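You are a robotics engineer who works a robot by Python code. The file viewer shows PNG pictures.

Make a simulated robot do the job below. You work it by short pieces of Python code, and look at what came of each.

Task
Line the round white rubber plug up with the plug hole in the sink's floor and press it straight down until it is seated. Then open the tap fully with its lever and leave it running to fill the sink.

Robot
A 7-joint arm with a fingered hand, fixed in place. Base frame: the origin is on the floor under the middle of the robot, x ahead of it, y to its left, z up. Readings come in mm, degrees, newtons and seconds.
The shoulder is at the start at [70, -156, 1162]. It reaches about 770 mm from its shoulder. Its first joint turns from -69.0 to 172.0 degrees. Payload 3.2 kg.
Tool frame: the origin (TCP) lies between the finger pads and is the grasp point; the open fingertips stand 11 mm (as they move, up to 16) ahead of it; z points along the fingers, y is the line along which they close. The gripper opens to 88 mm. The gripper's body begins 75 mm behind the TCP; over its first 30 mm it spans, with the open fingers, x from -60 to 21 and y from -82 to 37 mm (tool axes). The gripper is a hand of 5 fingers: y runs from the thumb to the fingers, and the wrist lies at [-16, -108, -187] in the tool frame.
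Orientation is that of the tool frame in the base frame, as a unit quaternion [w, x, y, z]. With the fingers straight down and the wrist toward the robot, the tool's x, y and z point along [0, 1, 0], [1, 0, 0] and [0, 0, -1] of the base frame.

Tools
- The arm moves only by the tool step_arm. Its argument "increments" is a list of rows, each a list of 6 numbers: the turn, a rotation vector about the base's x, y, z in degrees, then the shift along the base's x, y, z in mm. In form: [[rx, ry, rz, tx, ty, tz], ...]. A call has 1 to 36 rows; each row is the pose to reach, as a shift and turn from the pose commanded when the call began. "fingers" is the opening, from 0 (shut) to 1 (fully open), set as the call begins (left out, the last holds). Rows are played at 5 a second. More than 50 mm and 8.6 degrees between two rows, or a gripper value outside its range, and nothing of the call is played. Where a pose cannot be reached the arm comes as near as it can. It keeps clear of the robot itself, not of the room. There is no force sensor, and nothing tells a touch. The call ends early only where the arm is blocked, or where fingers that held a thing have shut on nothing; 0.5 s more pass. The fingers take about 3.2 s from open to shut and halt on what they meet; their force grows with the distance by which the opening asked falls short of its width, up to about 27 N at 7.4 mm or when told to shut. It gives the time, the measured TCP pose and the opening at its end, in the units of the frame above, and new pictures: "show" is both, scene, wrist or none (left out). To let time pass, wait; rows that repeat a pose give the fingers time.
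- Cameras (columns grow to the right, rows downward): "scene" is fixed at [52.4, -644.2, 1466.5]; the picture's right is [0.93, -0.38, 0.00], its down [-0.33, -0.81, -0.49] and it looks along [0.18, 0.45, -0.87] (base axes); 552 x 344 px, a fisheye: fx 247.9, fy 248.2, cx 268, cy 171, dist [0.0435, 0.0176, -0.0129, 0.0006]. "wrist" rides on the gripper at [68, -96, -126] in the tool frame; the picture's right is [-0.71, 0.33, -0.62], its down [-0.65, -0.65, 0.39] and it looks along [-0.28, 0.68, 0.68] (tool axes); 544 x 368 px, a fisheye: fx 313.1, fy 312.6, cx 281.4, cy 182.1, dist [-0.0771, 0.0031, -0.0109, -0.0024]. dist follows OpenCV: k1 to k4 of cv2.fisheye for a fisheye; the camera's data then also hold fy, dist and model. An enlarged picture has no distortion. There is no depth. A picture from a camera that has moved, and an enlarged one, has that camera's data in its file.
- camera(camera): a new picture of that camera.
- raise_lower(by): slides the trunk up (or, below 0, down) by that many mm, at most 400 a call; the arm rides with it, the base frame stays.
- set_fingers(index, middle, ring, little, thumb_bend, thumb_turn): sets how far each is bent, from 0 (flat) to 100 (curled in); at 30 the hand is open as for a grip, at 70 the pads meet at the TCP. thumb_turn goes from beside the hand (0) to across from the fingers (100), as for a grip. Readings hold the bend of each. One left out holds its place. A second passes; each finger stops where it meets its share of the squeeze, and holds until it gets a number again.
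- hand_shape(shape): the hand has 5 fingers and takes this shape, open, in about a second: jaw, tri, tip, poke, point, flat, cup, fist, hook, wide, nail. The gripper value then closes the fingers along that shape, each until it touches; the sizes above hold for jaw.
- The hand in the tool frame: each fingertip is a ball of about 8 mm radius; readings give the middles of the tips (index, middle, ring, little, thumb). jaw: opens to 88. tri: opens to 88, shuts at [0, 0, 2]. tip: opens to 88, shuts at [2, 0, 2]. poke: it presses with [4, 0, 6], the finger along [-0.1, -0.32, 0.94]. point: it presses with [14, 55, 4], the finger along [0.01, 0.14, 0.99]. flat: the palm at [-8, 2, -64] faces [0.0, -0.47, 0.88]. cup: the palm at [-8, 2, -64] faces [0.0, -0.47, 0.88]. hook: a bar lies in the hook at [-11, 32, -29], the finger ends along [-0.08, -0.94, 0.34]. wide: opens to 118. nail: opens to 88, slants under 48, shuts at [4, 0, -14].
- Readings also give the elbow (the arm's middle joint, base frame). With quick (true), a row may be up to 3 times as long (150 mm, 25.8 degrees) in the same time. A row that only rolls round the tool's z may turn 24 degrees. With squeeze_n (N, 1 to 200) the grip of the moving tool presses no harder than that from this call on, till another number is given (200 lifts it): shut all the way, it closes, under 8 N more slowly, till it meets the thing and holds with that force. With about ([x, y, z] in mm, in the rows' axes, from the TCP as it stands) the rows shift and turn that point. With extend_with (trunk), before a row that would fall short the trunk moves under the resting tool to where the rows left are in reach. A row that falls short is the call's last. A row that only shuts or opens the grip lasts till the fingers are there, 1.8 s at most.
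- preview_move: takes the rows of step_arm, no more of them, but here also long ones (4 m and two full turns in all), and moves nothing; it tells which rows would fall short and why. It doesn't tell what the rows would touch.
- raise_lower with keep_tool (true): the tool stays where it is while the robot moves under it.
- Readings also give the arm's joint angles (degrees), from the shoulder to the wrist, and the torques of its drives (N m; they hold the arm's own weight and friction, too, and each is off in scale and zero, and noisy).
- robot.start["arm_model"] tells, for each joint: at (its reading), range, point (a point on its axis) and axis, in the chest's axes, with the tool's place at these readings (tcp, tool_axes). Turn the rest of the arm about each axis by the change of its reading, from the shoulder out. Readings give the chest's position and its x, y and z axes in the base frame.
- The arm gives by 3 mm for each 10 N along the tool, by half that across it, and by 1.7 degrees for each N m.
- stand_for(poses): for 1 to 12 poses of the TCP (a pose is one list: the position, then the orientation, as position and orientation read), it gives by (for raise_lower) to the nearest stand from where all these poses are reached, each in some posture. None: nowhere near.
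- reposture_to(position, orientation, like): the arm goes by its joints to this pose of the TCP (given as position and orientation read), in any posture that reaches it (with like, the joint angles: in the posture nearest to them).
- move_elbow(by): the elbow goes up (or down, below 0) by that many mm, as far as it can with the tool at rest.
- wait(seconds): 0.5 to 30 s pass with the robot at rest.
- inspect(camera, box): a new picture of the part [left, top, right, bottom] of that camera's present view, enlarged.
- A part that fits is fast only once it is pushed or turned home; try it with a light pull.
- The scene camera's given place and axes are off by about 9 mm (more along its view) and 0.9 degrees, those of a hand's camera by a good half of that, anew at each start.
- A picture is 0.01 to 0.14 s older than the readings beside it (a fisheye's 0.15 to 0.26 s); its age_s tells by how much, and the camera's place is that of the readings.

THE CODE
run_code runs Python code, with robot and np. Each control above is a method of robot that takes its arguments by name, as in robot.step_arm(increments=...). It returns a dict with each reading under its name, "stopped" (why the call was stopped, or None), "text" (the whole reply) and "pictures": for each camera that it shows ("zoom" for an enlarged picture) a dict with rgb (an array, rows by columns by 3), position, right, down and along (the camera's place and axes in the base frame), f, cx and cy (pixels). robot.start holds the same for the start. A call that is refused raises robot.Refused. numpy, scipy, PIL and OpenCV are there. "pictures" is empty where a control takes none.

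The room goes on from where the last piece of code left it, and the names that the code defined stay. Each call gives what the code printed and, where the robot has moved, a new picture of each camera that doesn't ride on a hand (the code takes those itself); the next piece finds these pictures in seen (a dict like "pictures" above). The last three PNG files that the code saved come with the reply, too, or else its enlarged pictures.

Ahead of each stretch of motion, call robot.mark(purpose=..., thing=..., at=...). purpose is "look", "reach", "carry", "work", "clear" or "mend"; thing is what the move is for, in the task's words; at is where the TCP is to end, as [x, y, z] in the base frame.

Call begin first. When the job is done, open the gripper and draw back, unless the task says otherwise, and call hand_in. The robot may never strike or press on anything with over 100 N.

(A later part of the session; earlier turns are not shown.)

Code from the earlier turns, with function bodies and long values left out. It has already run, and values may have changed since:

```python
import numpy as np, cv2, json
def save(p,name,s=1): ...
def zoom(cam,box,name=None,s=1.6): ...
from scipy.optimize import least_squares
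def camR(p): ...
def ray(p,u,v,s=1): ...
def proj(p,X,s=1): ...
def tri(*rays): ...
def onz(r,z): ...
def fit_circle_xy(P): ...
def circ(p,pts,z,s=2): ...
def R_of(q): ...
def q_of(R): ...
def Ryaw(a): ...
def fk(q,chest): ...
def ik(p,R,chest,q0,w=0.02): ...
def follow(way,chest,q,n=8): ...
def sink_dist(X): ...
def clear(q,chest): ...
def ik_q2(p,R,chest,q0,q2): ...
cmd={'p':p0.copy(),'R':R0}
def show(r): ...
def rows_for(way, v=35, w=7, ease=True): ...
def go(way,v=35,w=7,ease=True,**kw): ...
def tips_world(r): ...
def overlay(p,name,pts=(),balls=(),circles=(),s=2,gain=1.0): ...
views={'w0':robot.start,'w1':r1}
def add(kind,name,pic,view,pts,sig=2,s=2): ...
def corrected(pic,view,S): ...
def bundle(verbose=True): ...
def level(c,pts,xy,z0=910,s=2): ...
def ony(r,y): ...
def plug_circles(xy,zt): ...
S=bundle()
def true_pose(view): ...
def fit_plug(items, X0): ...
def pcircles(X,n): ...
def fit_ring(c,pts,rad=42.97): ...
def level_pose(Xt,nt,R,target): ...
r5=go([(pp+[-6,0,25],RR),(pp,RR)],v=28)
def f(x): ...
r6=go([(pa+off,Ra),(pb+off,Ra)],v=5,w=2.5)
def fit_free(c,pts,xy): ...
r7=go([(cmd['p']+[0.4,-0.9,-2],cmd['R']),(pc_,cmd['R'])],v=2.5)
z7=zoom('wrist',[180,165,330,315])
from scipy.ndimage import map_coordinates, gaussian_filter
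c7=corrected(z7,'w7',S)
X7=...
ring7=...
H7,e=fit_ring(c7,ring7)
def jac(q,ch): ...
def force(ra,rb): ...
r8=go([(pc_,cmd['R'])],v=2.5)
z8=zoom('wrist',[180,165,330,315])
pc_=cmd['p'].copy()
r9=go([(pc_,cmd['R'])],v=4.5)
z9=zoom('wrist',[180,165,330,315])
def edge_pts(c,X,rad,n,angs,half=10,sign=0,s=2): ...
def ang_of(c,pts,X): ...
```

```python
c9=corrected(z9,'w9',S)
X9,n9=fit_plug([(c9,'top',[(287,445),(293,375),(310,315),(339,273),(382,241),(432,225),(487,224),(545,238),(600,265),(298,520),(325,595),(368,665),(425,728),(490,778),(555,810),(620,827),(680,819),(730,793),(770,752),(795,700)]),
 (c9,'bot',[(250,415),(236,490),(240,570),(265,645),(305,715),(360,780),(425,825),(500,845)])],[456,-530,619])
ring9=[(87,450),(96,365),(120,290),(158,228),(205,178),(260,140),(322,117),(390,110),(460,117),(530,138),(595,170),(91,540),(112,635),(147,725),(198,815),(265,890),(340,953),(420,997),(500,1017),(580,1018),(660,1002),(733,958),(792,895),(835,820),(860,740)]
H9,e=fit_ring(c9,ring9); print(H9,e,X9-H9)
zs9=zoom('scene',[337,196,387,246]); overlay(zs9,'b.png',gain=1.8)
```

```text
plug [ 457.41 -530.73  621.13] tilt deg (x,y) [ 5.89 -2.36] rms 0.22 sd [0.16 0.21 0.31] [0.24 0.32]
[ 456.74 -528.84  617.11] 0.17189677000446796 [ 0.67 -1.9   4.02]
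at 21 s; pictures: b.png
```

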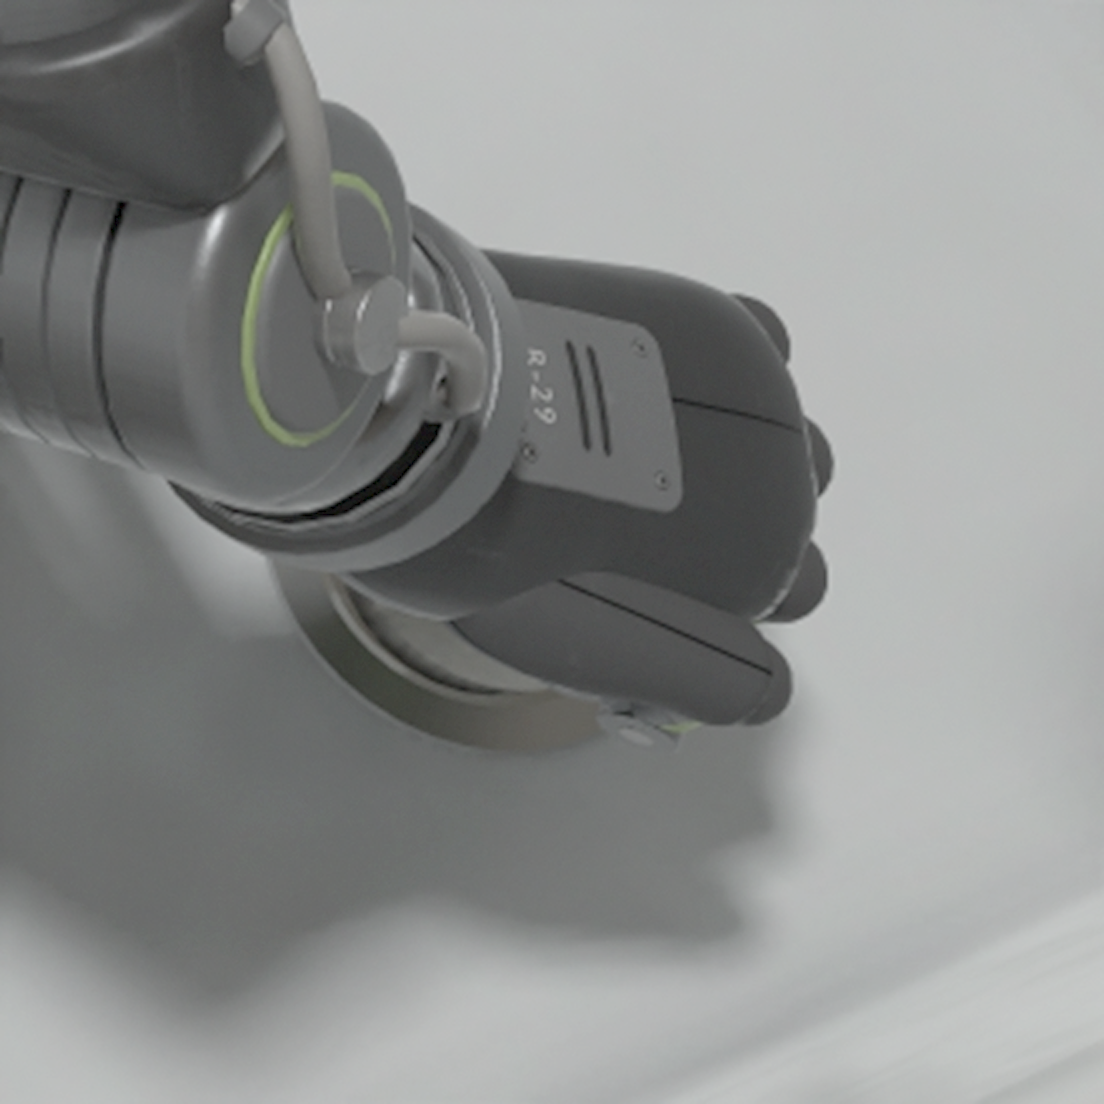

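```python
H=np.array([456.7,-529.8,616.3])
Rg=Ryaw(-25)
pg=np.array([H[0],H[1],652.])-Rg.apply([0,1.5,0])
robot.mark(purpose='mend',thing='round white rubber plug',at=[float(a) for a in pg])
dr=(Rg*cmd['R'].inv()).as_rotvec(degrees=True); dp=pg-cmd['p']
rows=[[*(dr*a),dp[0]*a,dp[1]*a,dp[2]*b] for a,b in [(0,0.1),(0,0.5),(0.1,0.9),(0.35,1),(0.7,1),(1,1)]]
r10=robot.step_arm(increments=[[float(x) for x in r] for r in rows],fingers=0.42); cmd['p'],cmd['R']=pg,Rg; show(r10)
views['w10']=r10
z10=zoom('wrist',[180,165,330,315]); overlay(z10,'a.png',gain=1.4)
```

```text
stopped None
time_s 23.6
position [455.9, -528.6, 651.7]
orientation [0.0, 0.844, 0.536, 0.0]
width 38.8
bend [55.0, 53.0, 96.0, 97.0, 54.0, 100.0]
fingertips [[8.8, 25.7, 2.5], [-9.8, 25.7, 2.5], [-28.0, -5.0, -48.3], [-42.3, -6.6, -53.2], [0.5, -27.4, 2.7]]
joint angles [84.4, 32.3, -28.0, 56.3, -64.4, 29.8, 77.7]
joint torques [10.37, 0.5, -3.13, -4.33, 0.46, 0.08, 0.06]
elbow [271.2, -302.2, 1058.6]
chest position [0.3, -1.6, 1101.5]
at 24 s; pictures: scene, a.png
```

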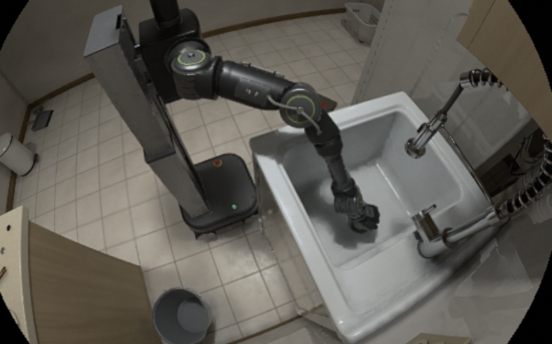

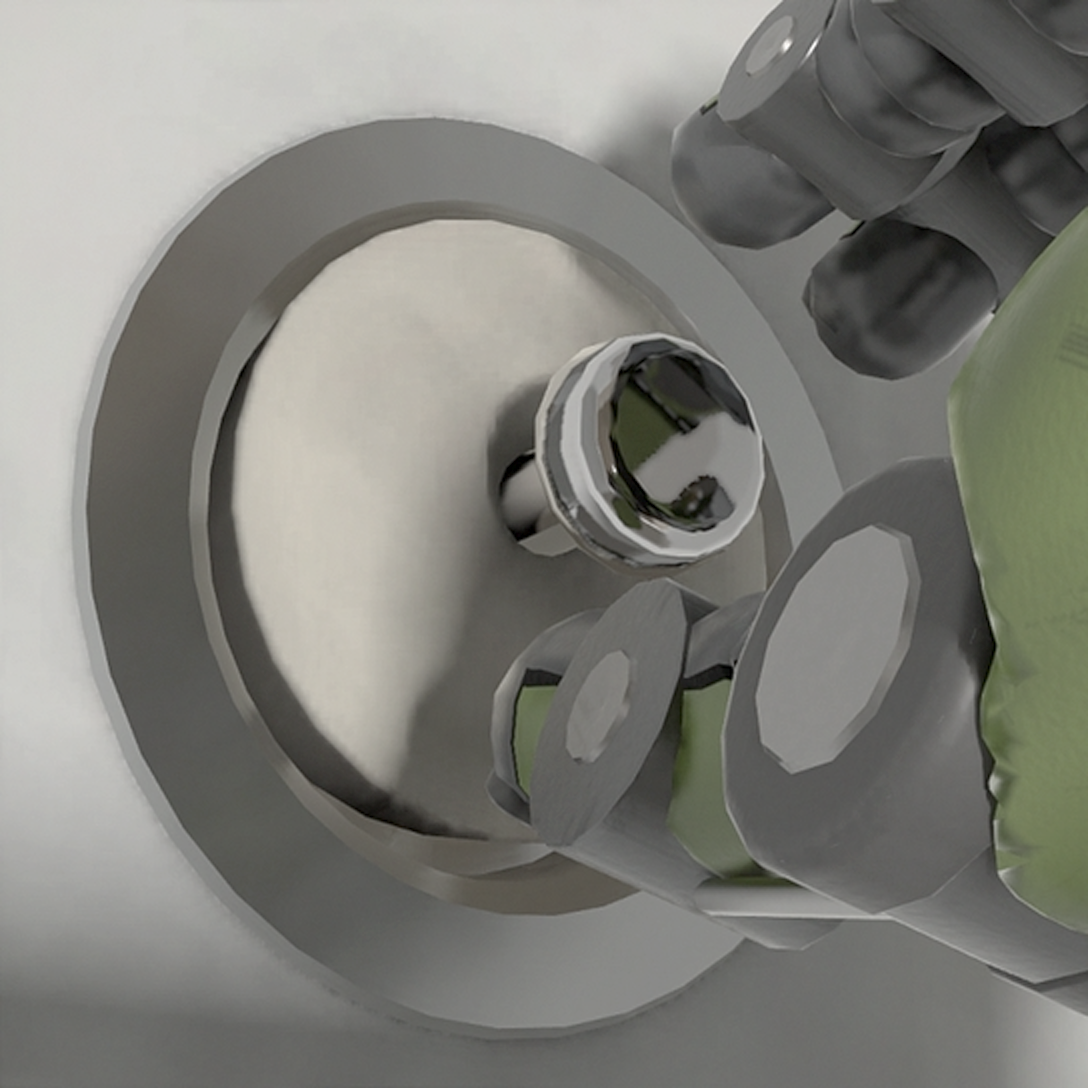

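```python
c10=corrected(z10,'w10',S)
X10,n10=fit_plug([(c10,'top',[(232,460),(243,385),(272,320),(312,270),(365,238),(425,219),(490,220),(552,236),(615,272),(238,535),(256,615),(288,688),(335,750),(395,800),(460,830),(767,575)])],[456,-530,619])
ring10=[(87,470),(94,395),(117,320),(155,250),(203,195),(262,152),(330,126),(400,117),(470,121),(540,139),(605,170),(675,220),(735,283),(790,360),(828,445),(88,560),(105,650),(137,740),(185,825),(247,898),(322,962),(400,1004),(480,1025),(560,1028),(640,1013),(710,975)]
H10,e=fit_ring(c10,ring10); print(H10,e,X10-H10)
print('knob',level(c10,[(552,382),(536,425),(538,475),(560,525),(605,565),(650,579),(575,355)],X10[:2],636),level(c10,[(600,350),(583,400),(585,465),(610,515),(655,552),(700,557),(745,530),(765,475),(755,410),(715,358),(660,333)],X10[:2],640))
c8=corrected(z8,'w8',S)
X8,n8=fit_plug([(c8,'top',[(268,452),(279,377),(306,316),(342,270),(391,239),(448,222),(508,222),(568,239),(622,267),(274,532),(295,612),(330,690),(380,757),(441,808),(510,842),(630,854),(687,838),(740,802),(775,752),(792,715)])],[456,-530,619])
H8,e=fit_ring(c8,[(107,440),(116,362),(142,290),(180,226),(230,173),(287,135),(352,112),(420,105),(492,113),(560,137),(624,169),(109,530),(132,630),(167,722),(220,813),(288,894),(363,958),(443,1004),(524,1027),(604,1029),(680,1012),(755,969),(815,906),(858,832),(884,760)]); print(X8-H8)
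P,R=np.array(r10['position']),R_of(r10['orientation']); print(R.inv().apply(X10-P),cmd['p'])
```

```text
plug [ 457.34 -528.26  620.55] tilt deg (x,y) [ 1.48 -0.63] rms 0.14 sd [0.27 0.31 0.58] [0.34 0.35]
[ 456.43 -529.96  617.8 ] 0.42040478031345757 [0.91 1.7  2.75]
knob (array([638.19,  10.48]), np.float64(0.11)) (array([644.  ,  10.07]), np.float64(0.18))
plug [ 455.87 -528.2   617.66] tilt deg (x,y) [-0.16 -0.17] rms 0.13 sd [0.14 0.19 0.25] [0.21 0.3 ]
[-0.51  0.1   1.95]
[ 0.92  1.16 31.15] [ 455.34 -529.17  652.  ]
at 24 s; pictures: none, as the robot has not moved
```

```python
pg=cmd['p']+Rg.apply([0.9,0.4,0]); pg[2]=635.5
robot.mark(purpose='mend',thing='round white rubber plug',at=[float(a) for a in pg])
r=go([(pg,Rg)],v=8)
r11=robot.step_arm(increments=[[0]*6],fingers=0,squeeze_n=6); show(r11)
views['w11']=r11
z11=zoom('wrist',[190,150,350,310]); overlay(z11,'a.png',gain=1.4)
```

```text
stopped None
time_s 24.8
position [456.1, -526.2, 636.0]
orientation [0.0, 0.844, 0.536, 0.0]
width 38.8
bend [55.0, 53.0, 96.0, 97.0, 54.0, 100.0]
fingertips [[8.8, 25.7, 2.5], [-9.8, 25.7, 2.5], [-28.0, -5.0, -48.3], [-42.3, -6.6, -53.2], [0.5, -27.4, 2.7]]
joint angles [79.7, 32.6, -26.0, 51.7, -64.1, 28.9, 79.0]
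joint torques [9.65, 2.14, -2.64, -4.51, 0.65, 0.09, -0.05]
elbow [260.4, -303.4, 1040.3]
chest position [0.3, -1.6, 1101.5]
stopped None
time_s 26.6
position [455.9, -526.3, 635.9]
orientation [0.0, 0.844, 0.536, 0.0]
width 21.7
bend [54.0, 64.0, 98.0, 99.0, 65.0, 100.0]
fingertips [[9.2, 26.8, 2.4], [-9.4, 13.6, 3.3], [-28.0, -4.6, -49.6], [-40.8, -6.0, -55.7], [-0.5, -11.7, 2.8]]
joint angles [79.7, 32.7, -26.0, 51.7, -64.0, 29.0, 78.9]
joint torques [10.32, 1.46, -2.74, -4.36, 0.54, 0.16, 0.09]
elbow [260.4, -303.4, 1040.3]
chest position [0.3, -1.6, 1101.5]
at 27 s; pictures: scene, a.png
```

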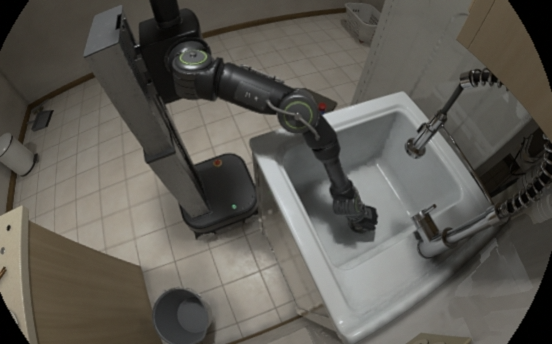

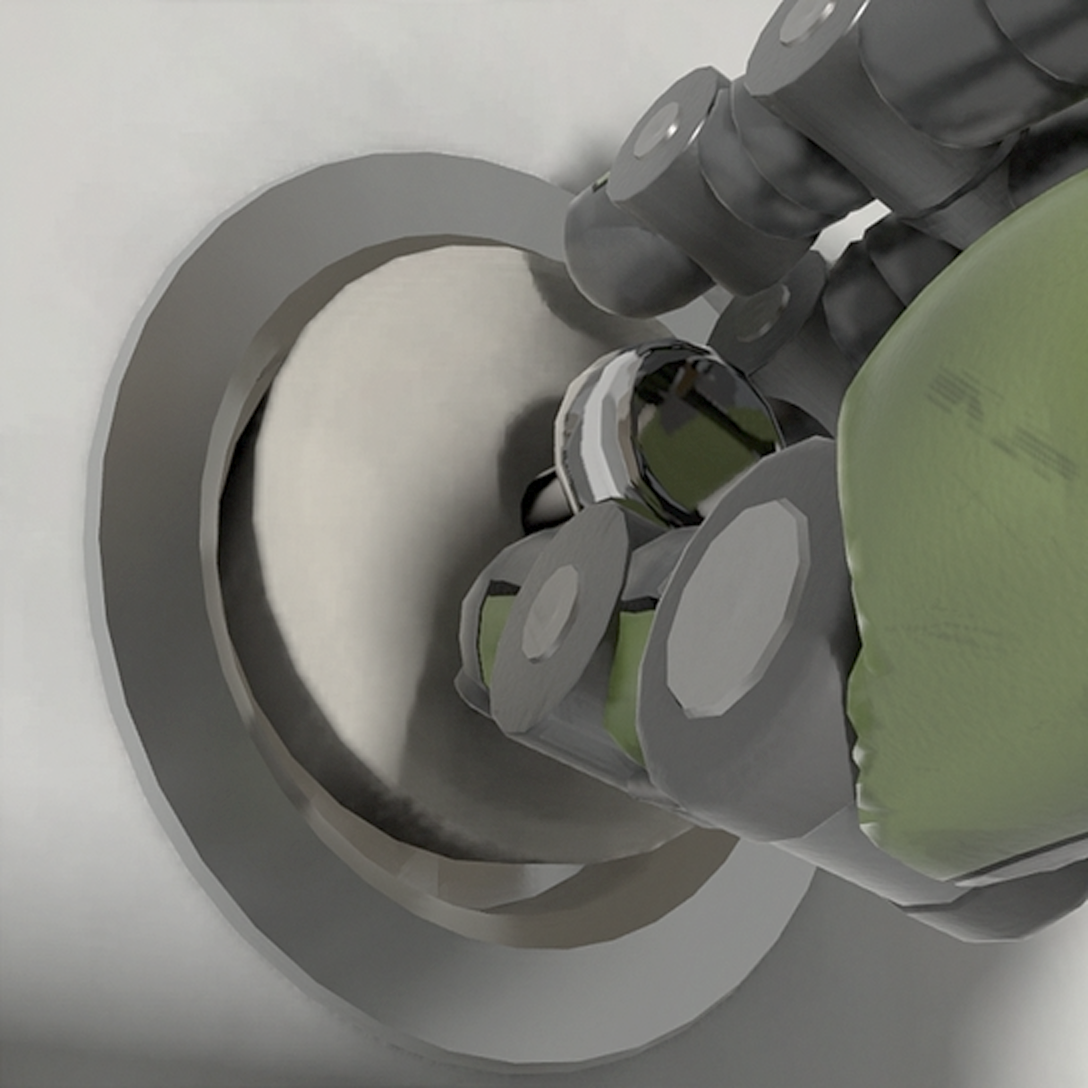

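```python
r12=robot.wait(seconds=0.8); show(r12); views['w12']=r12
z12=zoom('wrist',[190,150,350,310]); overlay(z12,'a.png',gain=1.4)
```

```text
stopped None
time_s 27.4
position [456.1, -526.2, 635.8]
orientation [0.0, 0.844, 0.536, 0.0]
width 22.2
bend [54.0, 65.0, 100.0, 100.0, 62.0, 100.0]
fingertips [[8.5, 26.0, 2.1], [-9.2, 13.0, 2.4], [-28.3, -3.2, -55.1], [-41.8, -6.4, -59.2], [-0.4, -11.7, 0.1]]
joint angles [79.7, 32.7, -26.0, 51.6, -64.0, 29.0, 78.9]
joint torques [10.23, 1.51, -2.93, -4.46, 0.6, 0.17, 0.02]
elbow [262.0, -297.7, 1039.2]
chest position [0.4, -1.7, 1101.5]
at 27 s; pictures: scene, a.png
```

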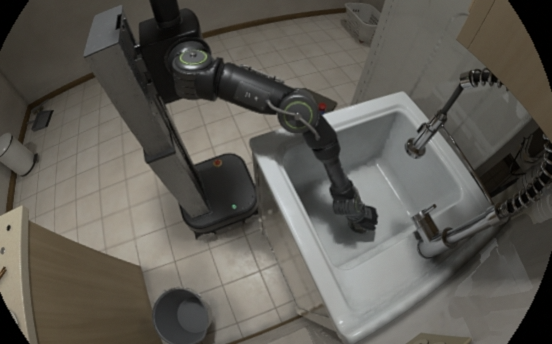

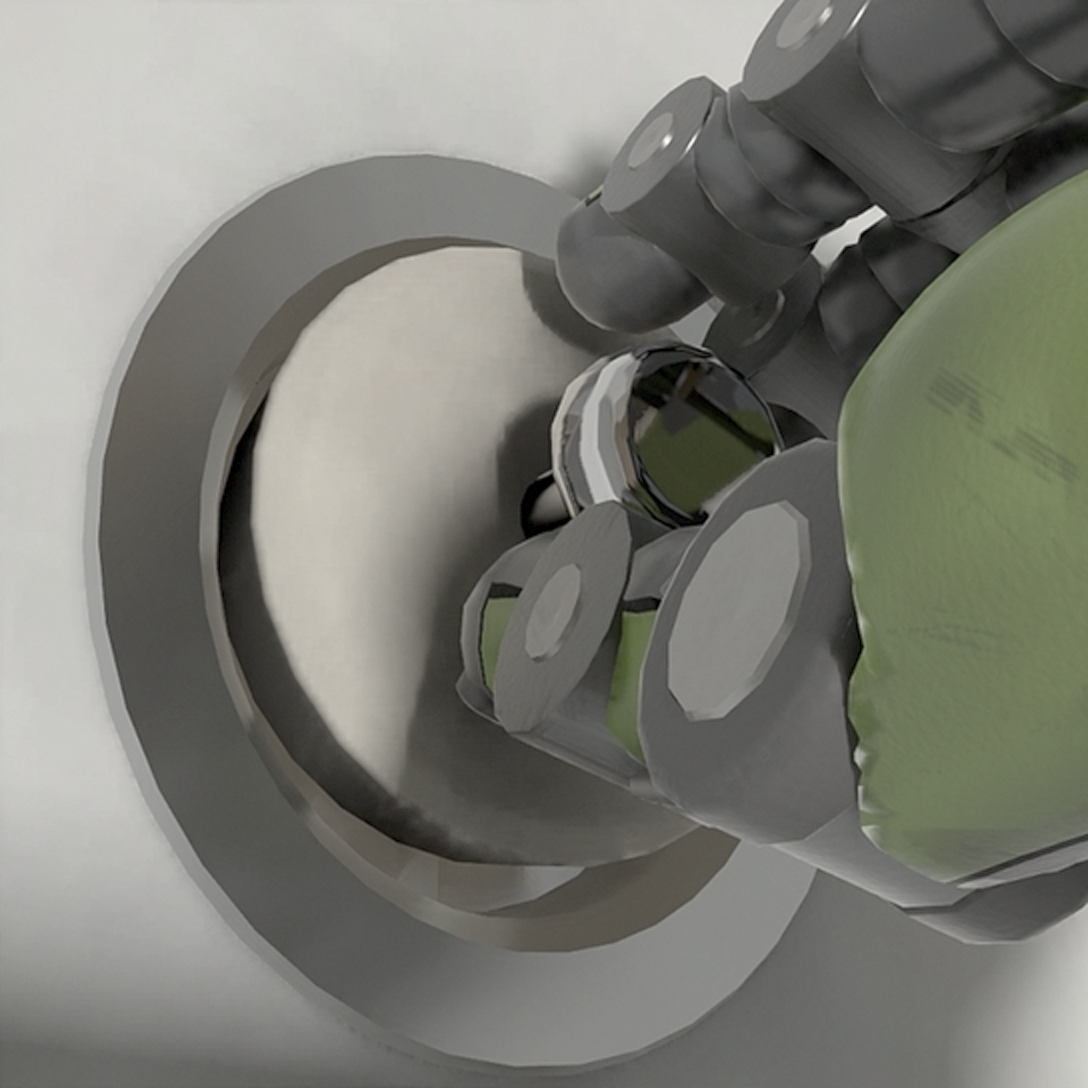

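```python
r13=robot.step_arm(increments=[[0]*6],fingers=0.07,squeeze_n=14); show(r13); views['w13']=r13
z13=zoom('wrist',[190,150,350,310]); overlay(z13,'a.png',gain=1.4)
```

```text
stopped None
time_s 28.1
position [455.7, -526.1, 636.1]
orientation [0.0, 0.844, 0.537, -0.001]
width 15.3
bend [58.0, 65.0, 100.0, 100.0, 63.0, 100.0]
fingertips [[7.9, 21.1, 3.4], [-10.7, 13.4, 2.7], [-28.3, -2.7, -56.0], [-42.2, -5.0, -60.0], [0.6, -9.7, 0.9]]
joint angles [79.7, 32.7, -26.0, 51.7, -64.1, 29.0, 78.9]
joint torques [10.9, 1.74, -2.75, -4.82, 0.68, 0.14, 0.07]
elbow [262.7, -299.3, 1038.3]
chest position [0.1, -1.5, 1101.5]
at 28 s; pictures: scene, a.png
```

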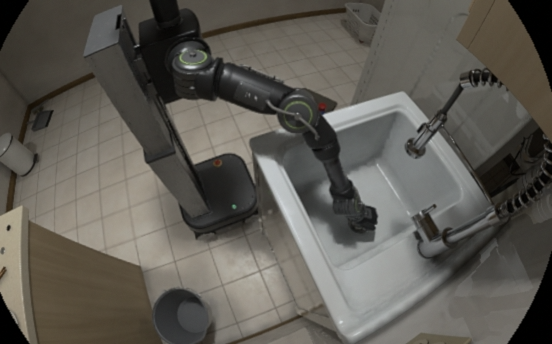

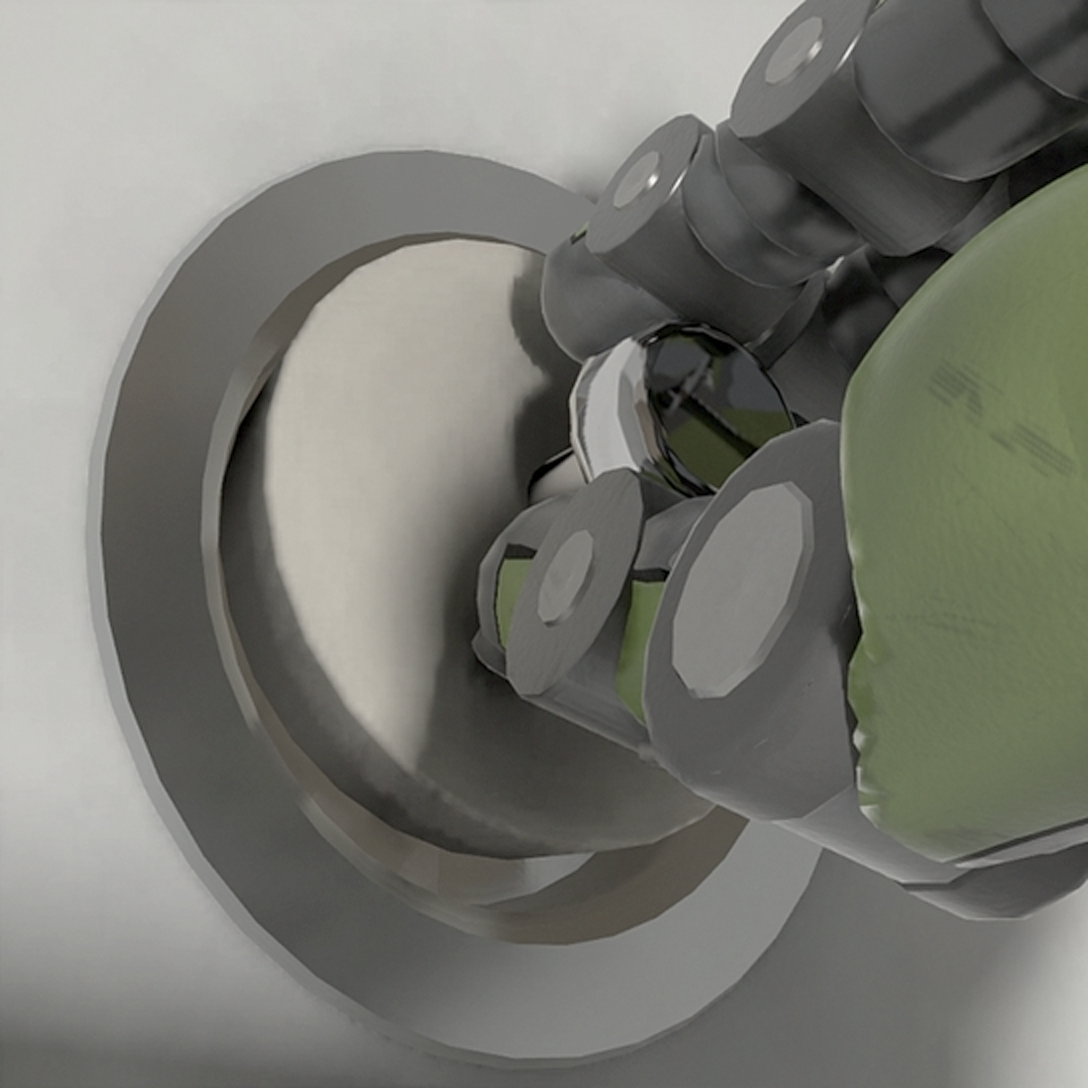

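```python
pl=cmd['p']+[0,0,26]
robot.mark(purpose='mend',thing='round white rubber plug',at=[float(a) for a in pl])
r14=go([(pl,cmd['R'])],v=7); views['w14']=r14
z14=zoom('wrist',[165,170,325,330]); overlay(z14,'a.png',gain=1.4)
```

```text
stopped None
time_s 29.7
position [456.6, -528.4, 659.8]
orientation [0.0, 0.844, 0.536, 0.0]
width 11.3
bend [59.0, 65.0, 100.0, 100.0, 67.0, 100.0]
fingertips [[8.3, 20.3, 3.3], [-10.0, 12.6, 4.2], [-28.3, -2.7, -56.0], [-42.2, -5.0, -60.0], [0.9, -8.6, 1.8]]
joint angles [86.9, 31.9, -29.1, 58.6, -64.9, 30.0, 77.4]
joint torques [10.77, 0.2, -3.43, -4.36, 0.47, 0.09, 0.05]
elbow [272.2, -297.5, 1064.7]
chest position [0.4, -1.7, 1101.5]
at 30 s; pictures: scene, a.png
```

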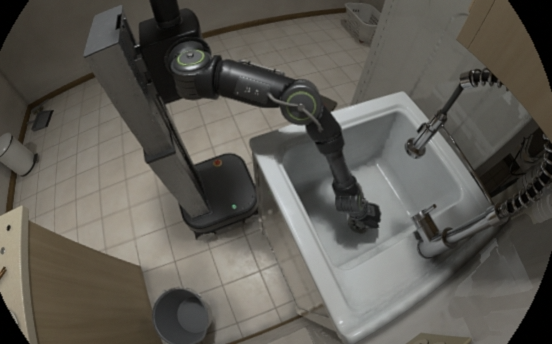

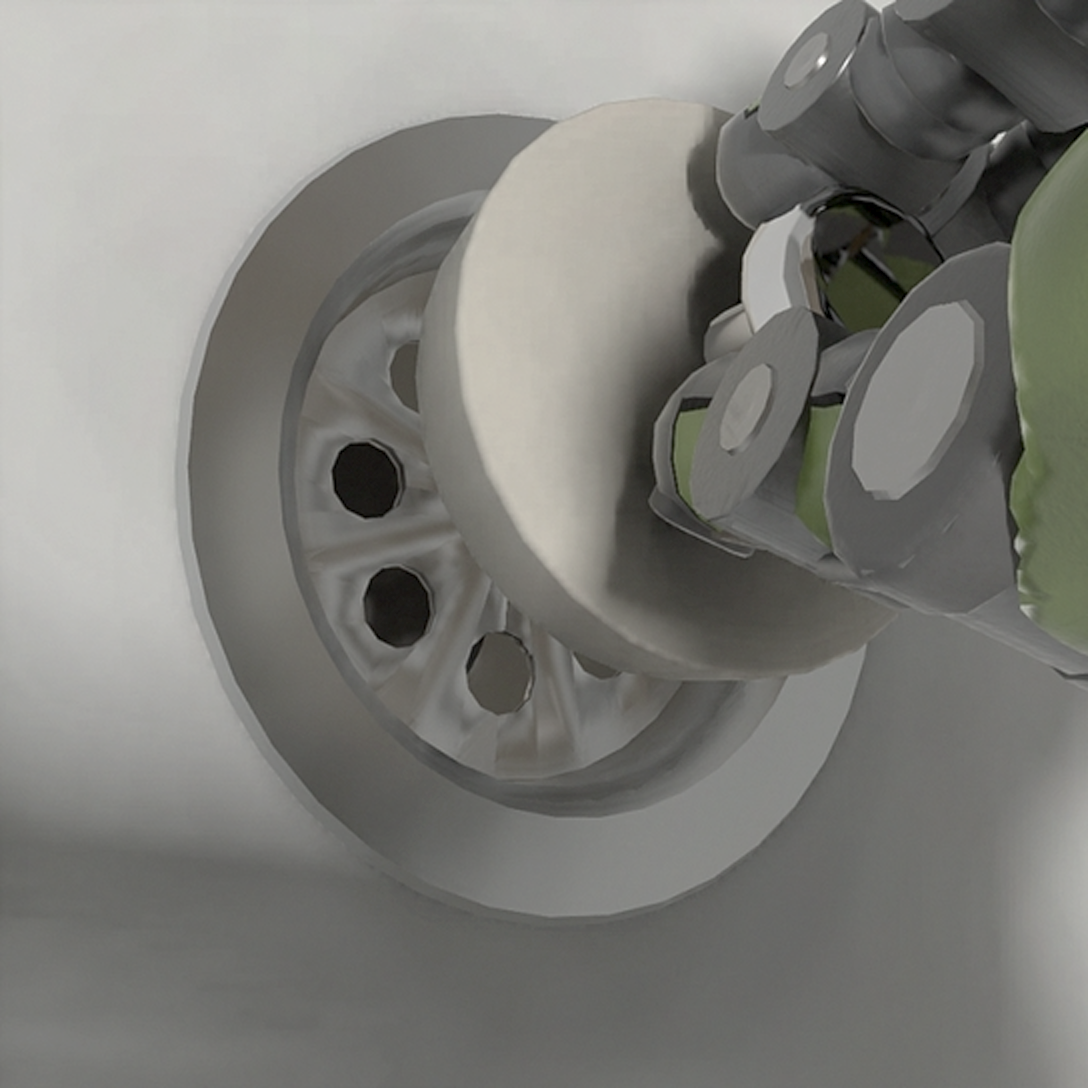

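```python
c14=corrected(z14,'w14',S)
top14=[(455,330),(461,265),(480,205),(513,158),(556,122),(605,103),(660,99),(715,106),(464,405),(487,475),(526,543),(575,600),(635,645),(700,671),(760,679),(820,668),(868,640)]
X14,n14=fit_plug([(c14,'top',top14),(c14,'bot',[(425,312),(416,380),(423,450),(447,520),(485,585),(535,630),(590,662),(650,680)])],[456,-530,645])
fit_plug([(c14,'top',top14)],X14)
ring14=[(188,465),(194,390),(215,320),(250,258),(295,200),(350,155),(420,125),(490,114),(545,118),(194,550),(215,635),(250,715),(305,785),(370,847),(445,892),(520,914),(590,917),(660,905),(725,872),(785,820),(830,752),(857,680)]
H14,e=fit_ring(c14,ring14); print(H14,e,X14-H14)
P,R=np.array(r14['position']),R_of(r14['orientation']); Xt,nt=R.inv().apply(X14-P),R.inv().apply(n14); print(Xt,nt,cmd['p'])
print(level_pose(Xt,nt,cmd['R'],H14+[-0.45,0.08,1.85])[0])
```

```text
plug [ 462.49 -530.01  644.7 ] tilt deg (x,y) [1.67 1.03] rms 0.18 sd [0.13 0.18 0.33] [0.31 0.43]
plug [ 462.72 -530.27  644.56] tilt deg (x,y) [1.55 1.81] rms 0.07 sd [0.14 0.2  0.3 ] [0.29 0.55]
[ 457.62 -530.09  617.99] 0.13936654891053102 [ 4.87  0.09 26.72]
[ 1.05  6.01 15.1 ] [ 0.03  0.02 -1.  ] [ 456.08 -528.52  661.5 ]
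[ 450.84 -528.7   634.78]
at 30 s; pictures: none, as the robot has not moved
```

```python
pseat,Rs=level_pose(Xt,nt,cmd['R'],H14+[-0.45,0.08,1.85])
robot.mark(purpose='mend',thing='round white rubber plug',at=[float(a) for a in pseat])
r15=go([(pseat+[0,-0.8,18],Rs),(pseat+[0,-0.8,4.5],Rs)],v=5); views['w15']=r15; print(cmd['p'])
z15=zoom('wrist',[190,150,350,310]); overlay(z15,'a.png',gain=1.4)
```

```text
stopped None
time_s 31.4
position [452.2, -528.9, 638.9]
orientation [0.001, 0.844, 0.536, 0.017]
width 11.3
bend [59.0, 65.0, 100.0, 100.0, 67.0, 100.0]
fingertips [[8.3, 20.3, 3.3], [-10.0, 12.6, 4.2], [-28.3, -2.7, -56.0], [-42.2, -5.0, -60.0], [0.0, -8.7, 1.8]]
joint angles [80.5, 34.1, -25.4, 53.2, -61.9, 31.5, 75.9]
joint torques [10.11, 2.05, -2.83, -4.34, 0.69, 0.18, -0.06]
elbow [261.8, -304.1, 1045.4]
chest position [0.3, -1.7, 1101.5]
[ 450.84 -529.5   639.28]
at 31 s; pictures: scene, a.png
```

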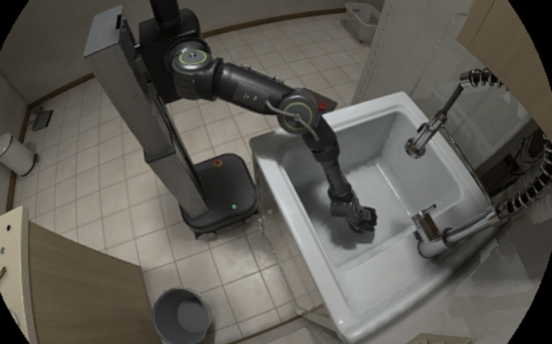

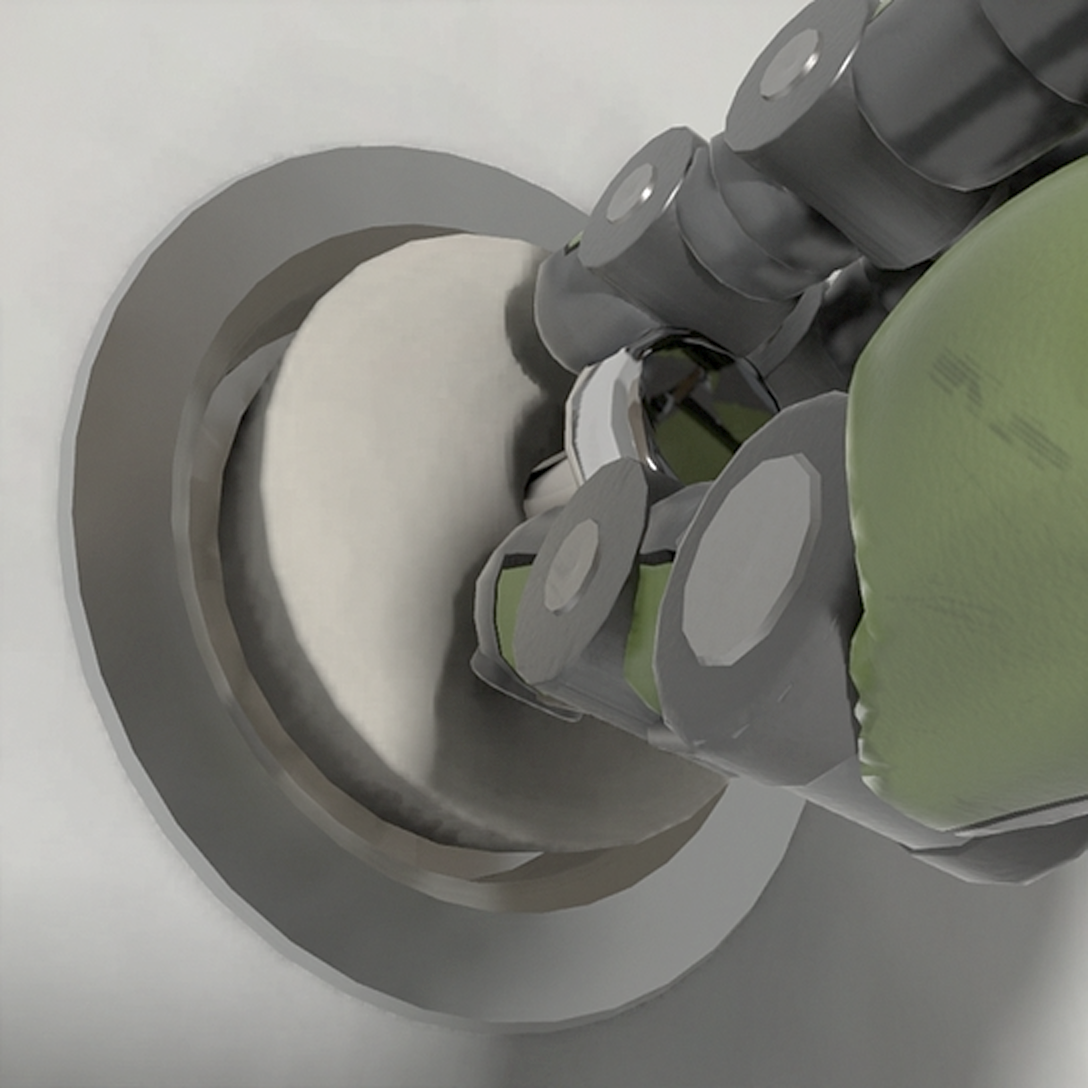

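```python
def auto(c,Hi,Xi,ni=np.array([0,0,1.]),name=None):
    Hi=np.array(Hi,float); Xi=np.array(Xi,float)
    for half in (9,4,3):
        pts=edge_pts(c,Hi,42.97,np.array([0,0,1.]),np.arange(5,215,4),half,+1); D=[ray(c,u,v,2) for u,v in pts]
        s=least_squares(lambda x:[np.linalg.norm(onz(d,x[2])[:2]-x[:2])-42.97 for d in D],Hi,loss='cauchy',f_scale=0.3); Xi=Xi+s.x-Hi; Hi=s.x
    for half in (9,4,3):
        p2=edge_pts(c,Xi,29.9,ni,np.arange(12,168,4),half,-1)+edge_pts(c,Xi,29.9,ni,np.arange(195,222,3),min(half,4),0); D=np.array([ray(c,u,v,2)[1] for u,v in p2]); o=c['position']
        def f(x):
            n=np.array([x[3],x[4],1]); n/=np.linalg.norm(n); t=((x[:3]-o)@n)/(D@n); return np.r_[np.linalg.norm(o+D*t[:,None]-x[:3],axis=1)-29.9,x[3:]*3]
        s2=least_squares(f,[*Xi,ni[0],ni[1]],loss='cauchy',f_scale=0.3); Xi=s2.x[:3]; ni=np.array([*s2.x[3:],1]); ni/=np.linalg.norm(ni)
    print('ring',Hi,'plug-ring',Xi-Hi,'tilt',np.degrees(ni[:2]),'res',np.median(np.abs(s.fun)).round(2),np.median(np.abs(s2.fun)).round(2))
    if name: overlay(c,name,circles=[(Hi,42.97),(Xi,29.9,ni)],gain=1.4)
    return Hi,Xi,ni
auto(c7,H7,X7);auto(c8,H8,X8);auto(c10,H10,X10)
c15=corrected(z15,'w15',S)
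P,R=np.array(r15['position']),R_of(r15['orientation'])
H15,X15,n15=auto(c15,H14,P+R.apply(Xt),name='a.png')
```

```text
ring [ 456.99 -529.96  617.22] plug-ring [ 0.76 -1.06 -0.19] tilt [-0.23  0.15] res 0.05 0.04
ring [ 455.76 -527.91  616.88] plug-ring [ 0.78 -1.02 -0.15] tilt [-0.01  0.05] res 0.08 0.04
ring [ 455.54 -529.72  619.68] plug-ring [ 2.09  0.57 -0.07] tilt [0.81 0.38] res 0.17 0.05
ring [ 457.16 -530.38  613.97] plug-ring [-0.4  -0.61  7.83] tilt [0.19 0.35] res 0.07 0.03
at 31 s; pictures: a.png
```

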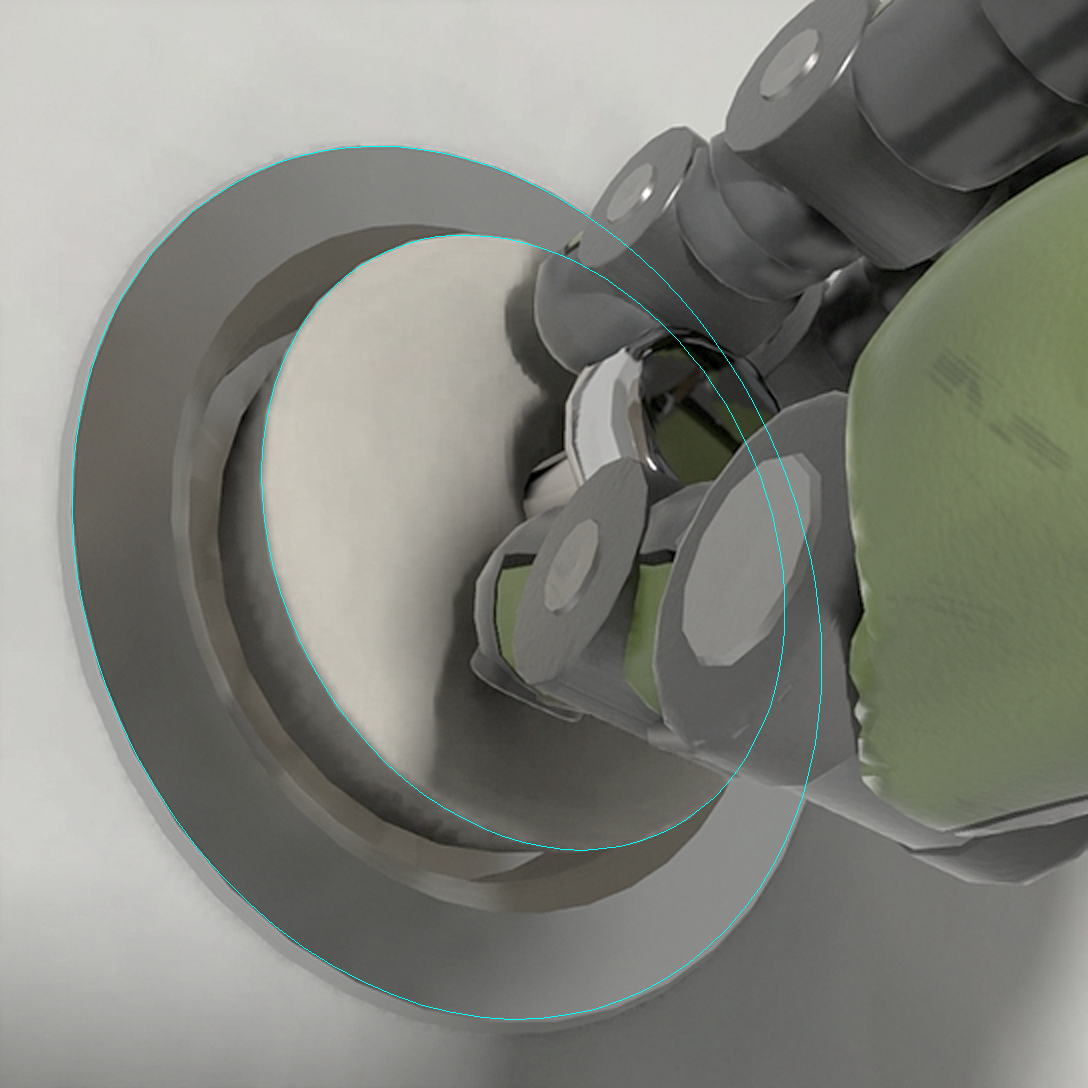

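```python
pc_=cmd['p']+[0.4,0.2,0]; pc_[2]=622.5
robot.mark(purpose='work',thing='round white rubber plug',at=[float(a) for a in pc_])
r16=go([(cmd['p']+[0.4,0.2,-3],cmd['R']),(pc_,cmd['R'])],v=3); views['w16']=r16; print(cmd['p'],force(r15,r16))
z16=zoom('wrist',[190,150,350,310])
H16,X16,n16=auto(corrected(z16,'w16',S),H,H+[0.7,-1,0],name='a.png')
```

```text
stopped None
time_s 33.2
position [452.4, -529.0, 630.8]
orientation [0.005, 0.844, 0.536, 0.02]
width 11.1
bend [60.0, 66.0, 100.0, 100.0, 67.0, 100.0]
fingertips [[9.4, 18.9, 2.8], [-10.1, 12.0, 2.8], [-28.3, -2.7, -56.0], [-42.2, -5.0, -60.0], [-0.4, -10.0, 2.5]]
joint angles [76.4, 34.6, -23.8, 48.5, -61.9, 31.0, 77.5]
joint torques [4.41, -0.24, -0.12, -0.1, -0.57, -0.31, -0.15]
elbow [256.1, -306.6, 1028.1]
chest position [-2.5, 1.7, 1102.1]
[ 451.24 -529.3   622.5 ] [ -0.91   3.46 -14.35]
ring [ 456.63 -529.59  617.12] plug-ring [ 0.02 -1.41 -0.37] tilt [-0.27  0.17] res 0.07 0.05
at 33 s; pictures: scene, a.png
```

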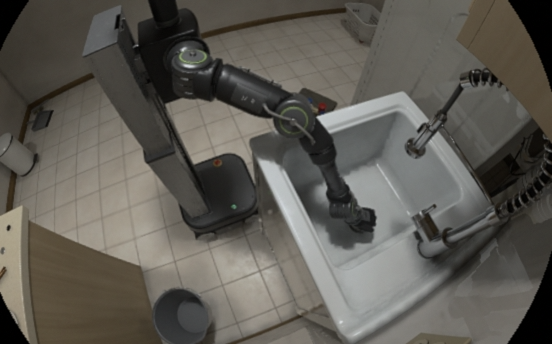

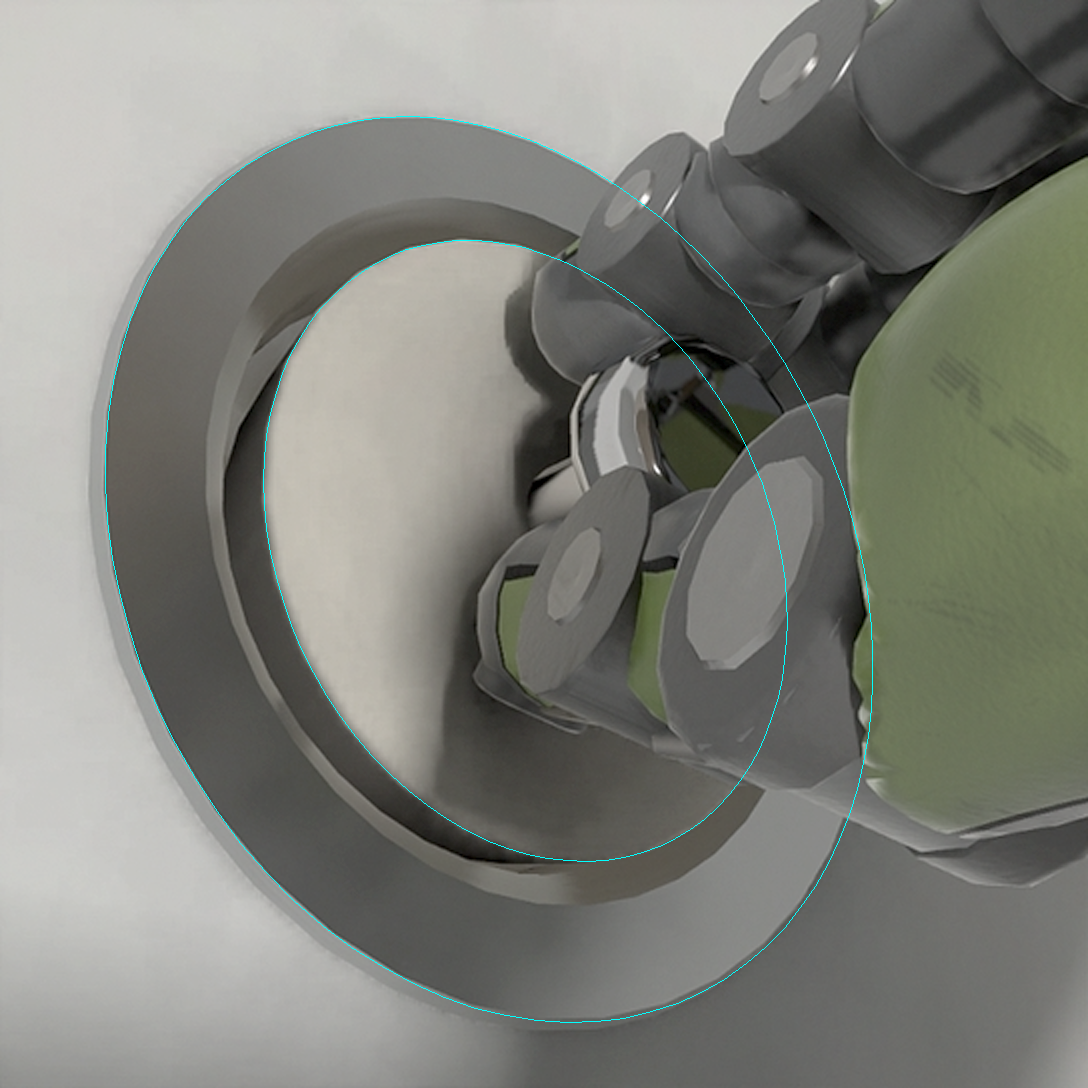

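```python
pc_=cmd['p']+[0,0,-10]
robot.mark(purpose='work',thing='round white rubber plug',at=[float(a) for a in pc_])
r17=go([(pc_,cmd['R'])],v=3); views['w17']=r17; print(cmd['p'],force(r15,r17),r17['chest axes'])
z17=zoom('wrist',[190,150,350,310])
H17,X17,n17=auto(corrected(z17,'w17',S),H,H+[0.7,-1,0],name='a.png')
```

```text
stopped None
time_s 34.5
position [452.2, -529.4, 630.6]
orientation [0.006, 0.844, 0.536, 0.02]
width 11.0
bend [60.0, 66.0, 100.0, 100.0, 67.0, 100.0]
fingertips [[9.4, 18.9, 2.8], [-10.1, 12.0, 2.8], [-28.3, -2.7, -56.0], [-42.2, -5.0, -60.0], [0.0, -10.2, 1.9]]
joint angles [74.4, 34.8, -23.4, 45.8, -62.9, 30.6, 79.7]
joint torques [-1.47, -2.04, 2.39, 3.07, -1.5, -0.53, -0.34]
elbow [250.1, -309.7, 1023.8]
chest position [-6.3, 3.9, 1102.0]
[ 451.24 -529.3   612.5 ] [  1.09   2.89 -31.72] [[1.0, -0.0001, 0.0053], [0.0002, 1.0, -0.0038], [-0.0053, 0.0038, 1.0]]
ring [ 457.8  -530.58  615.83] plug-ring [-0.71 -0.91  1.07] tilt [-0.15  0.27] res 0.05 0.06
at 34 s; pictures: scene, a.png
```

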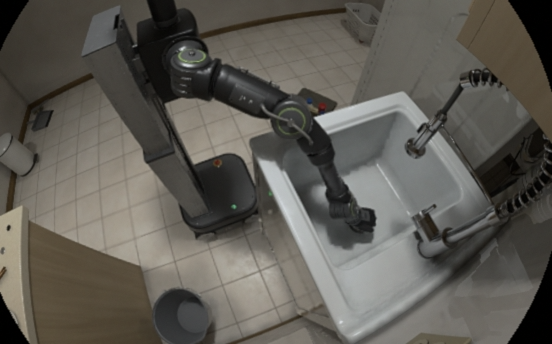

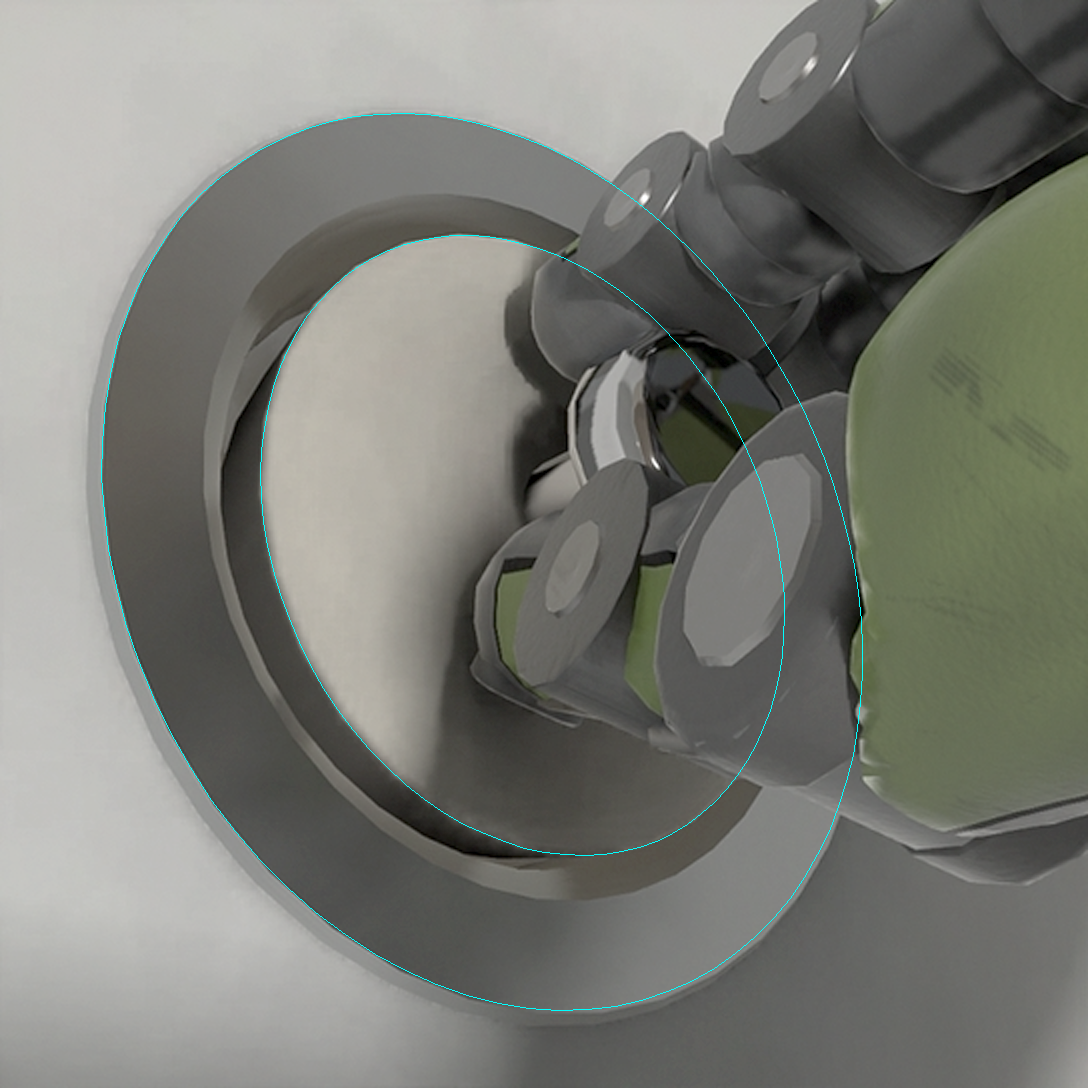

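```python
pc_=cmd['p'].copy(); pc_[2]=634.3
robot.mark(purpose='work',thing='round white rubber plug',at=[float(a) for a in pc_])
r18=go([(pc_,cmd['R'])],v=5); views['w18']=r18; print(cmd['p'],force(r15,r18),force(r14,r18),r18['chest axes'])
z18=zoom('wrist',[190,150,350,310])
H18,X18,n18=auto(corrected(z18,'w18',S),H,H+[0.7,-1,1],name='a.png')
```

```text
stopped None
time_s 36.1
position [451.8, -529.9, 634.5]
orientation [0.001, 0.844, 0.535, 0.018]
width 11.1
bend [58.0, 65.0, 100.0, 100.0, 67.0, 100.0]
fingertips [[9.1, 20.4, 3.0], [-9.7, 12.6, 4.3], [-28.3, -2.7, -56.0], [-42.2, -5.0, -60.0], [-0.3, -9.5, 2.0]]
joint angles [79.2, 34.3, -24.8, 52.0, -61.7, 31.3, 75.9]
joint torques [10.21, 1.39, -3.05, -4.04, 0.48, 0.23, 0.08]
elbow [261.3, -305.0, 1043.9]
chest position [1.0, -1.2, 1100.6]
[ 451.24 -529.3   634.3 ] [-1.12  1.81  1.53] [-1.33 -0.18  0.36] [[1.0, 0.0001, -0.0006], [-0.0001, 1.0, 0.002], [0.0006, -0.002, 1.0]]
ring [ 456.04 -528.57  620.21] plug-ring [ 0.98 -2.73 -0.86] tilt [-0.26 -0.62] res 0.14 0.04
at 36 s; pictures: scene, a.png
```

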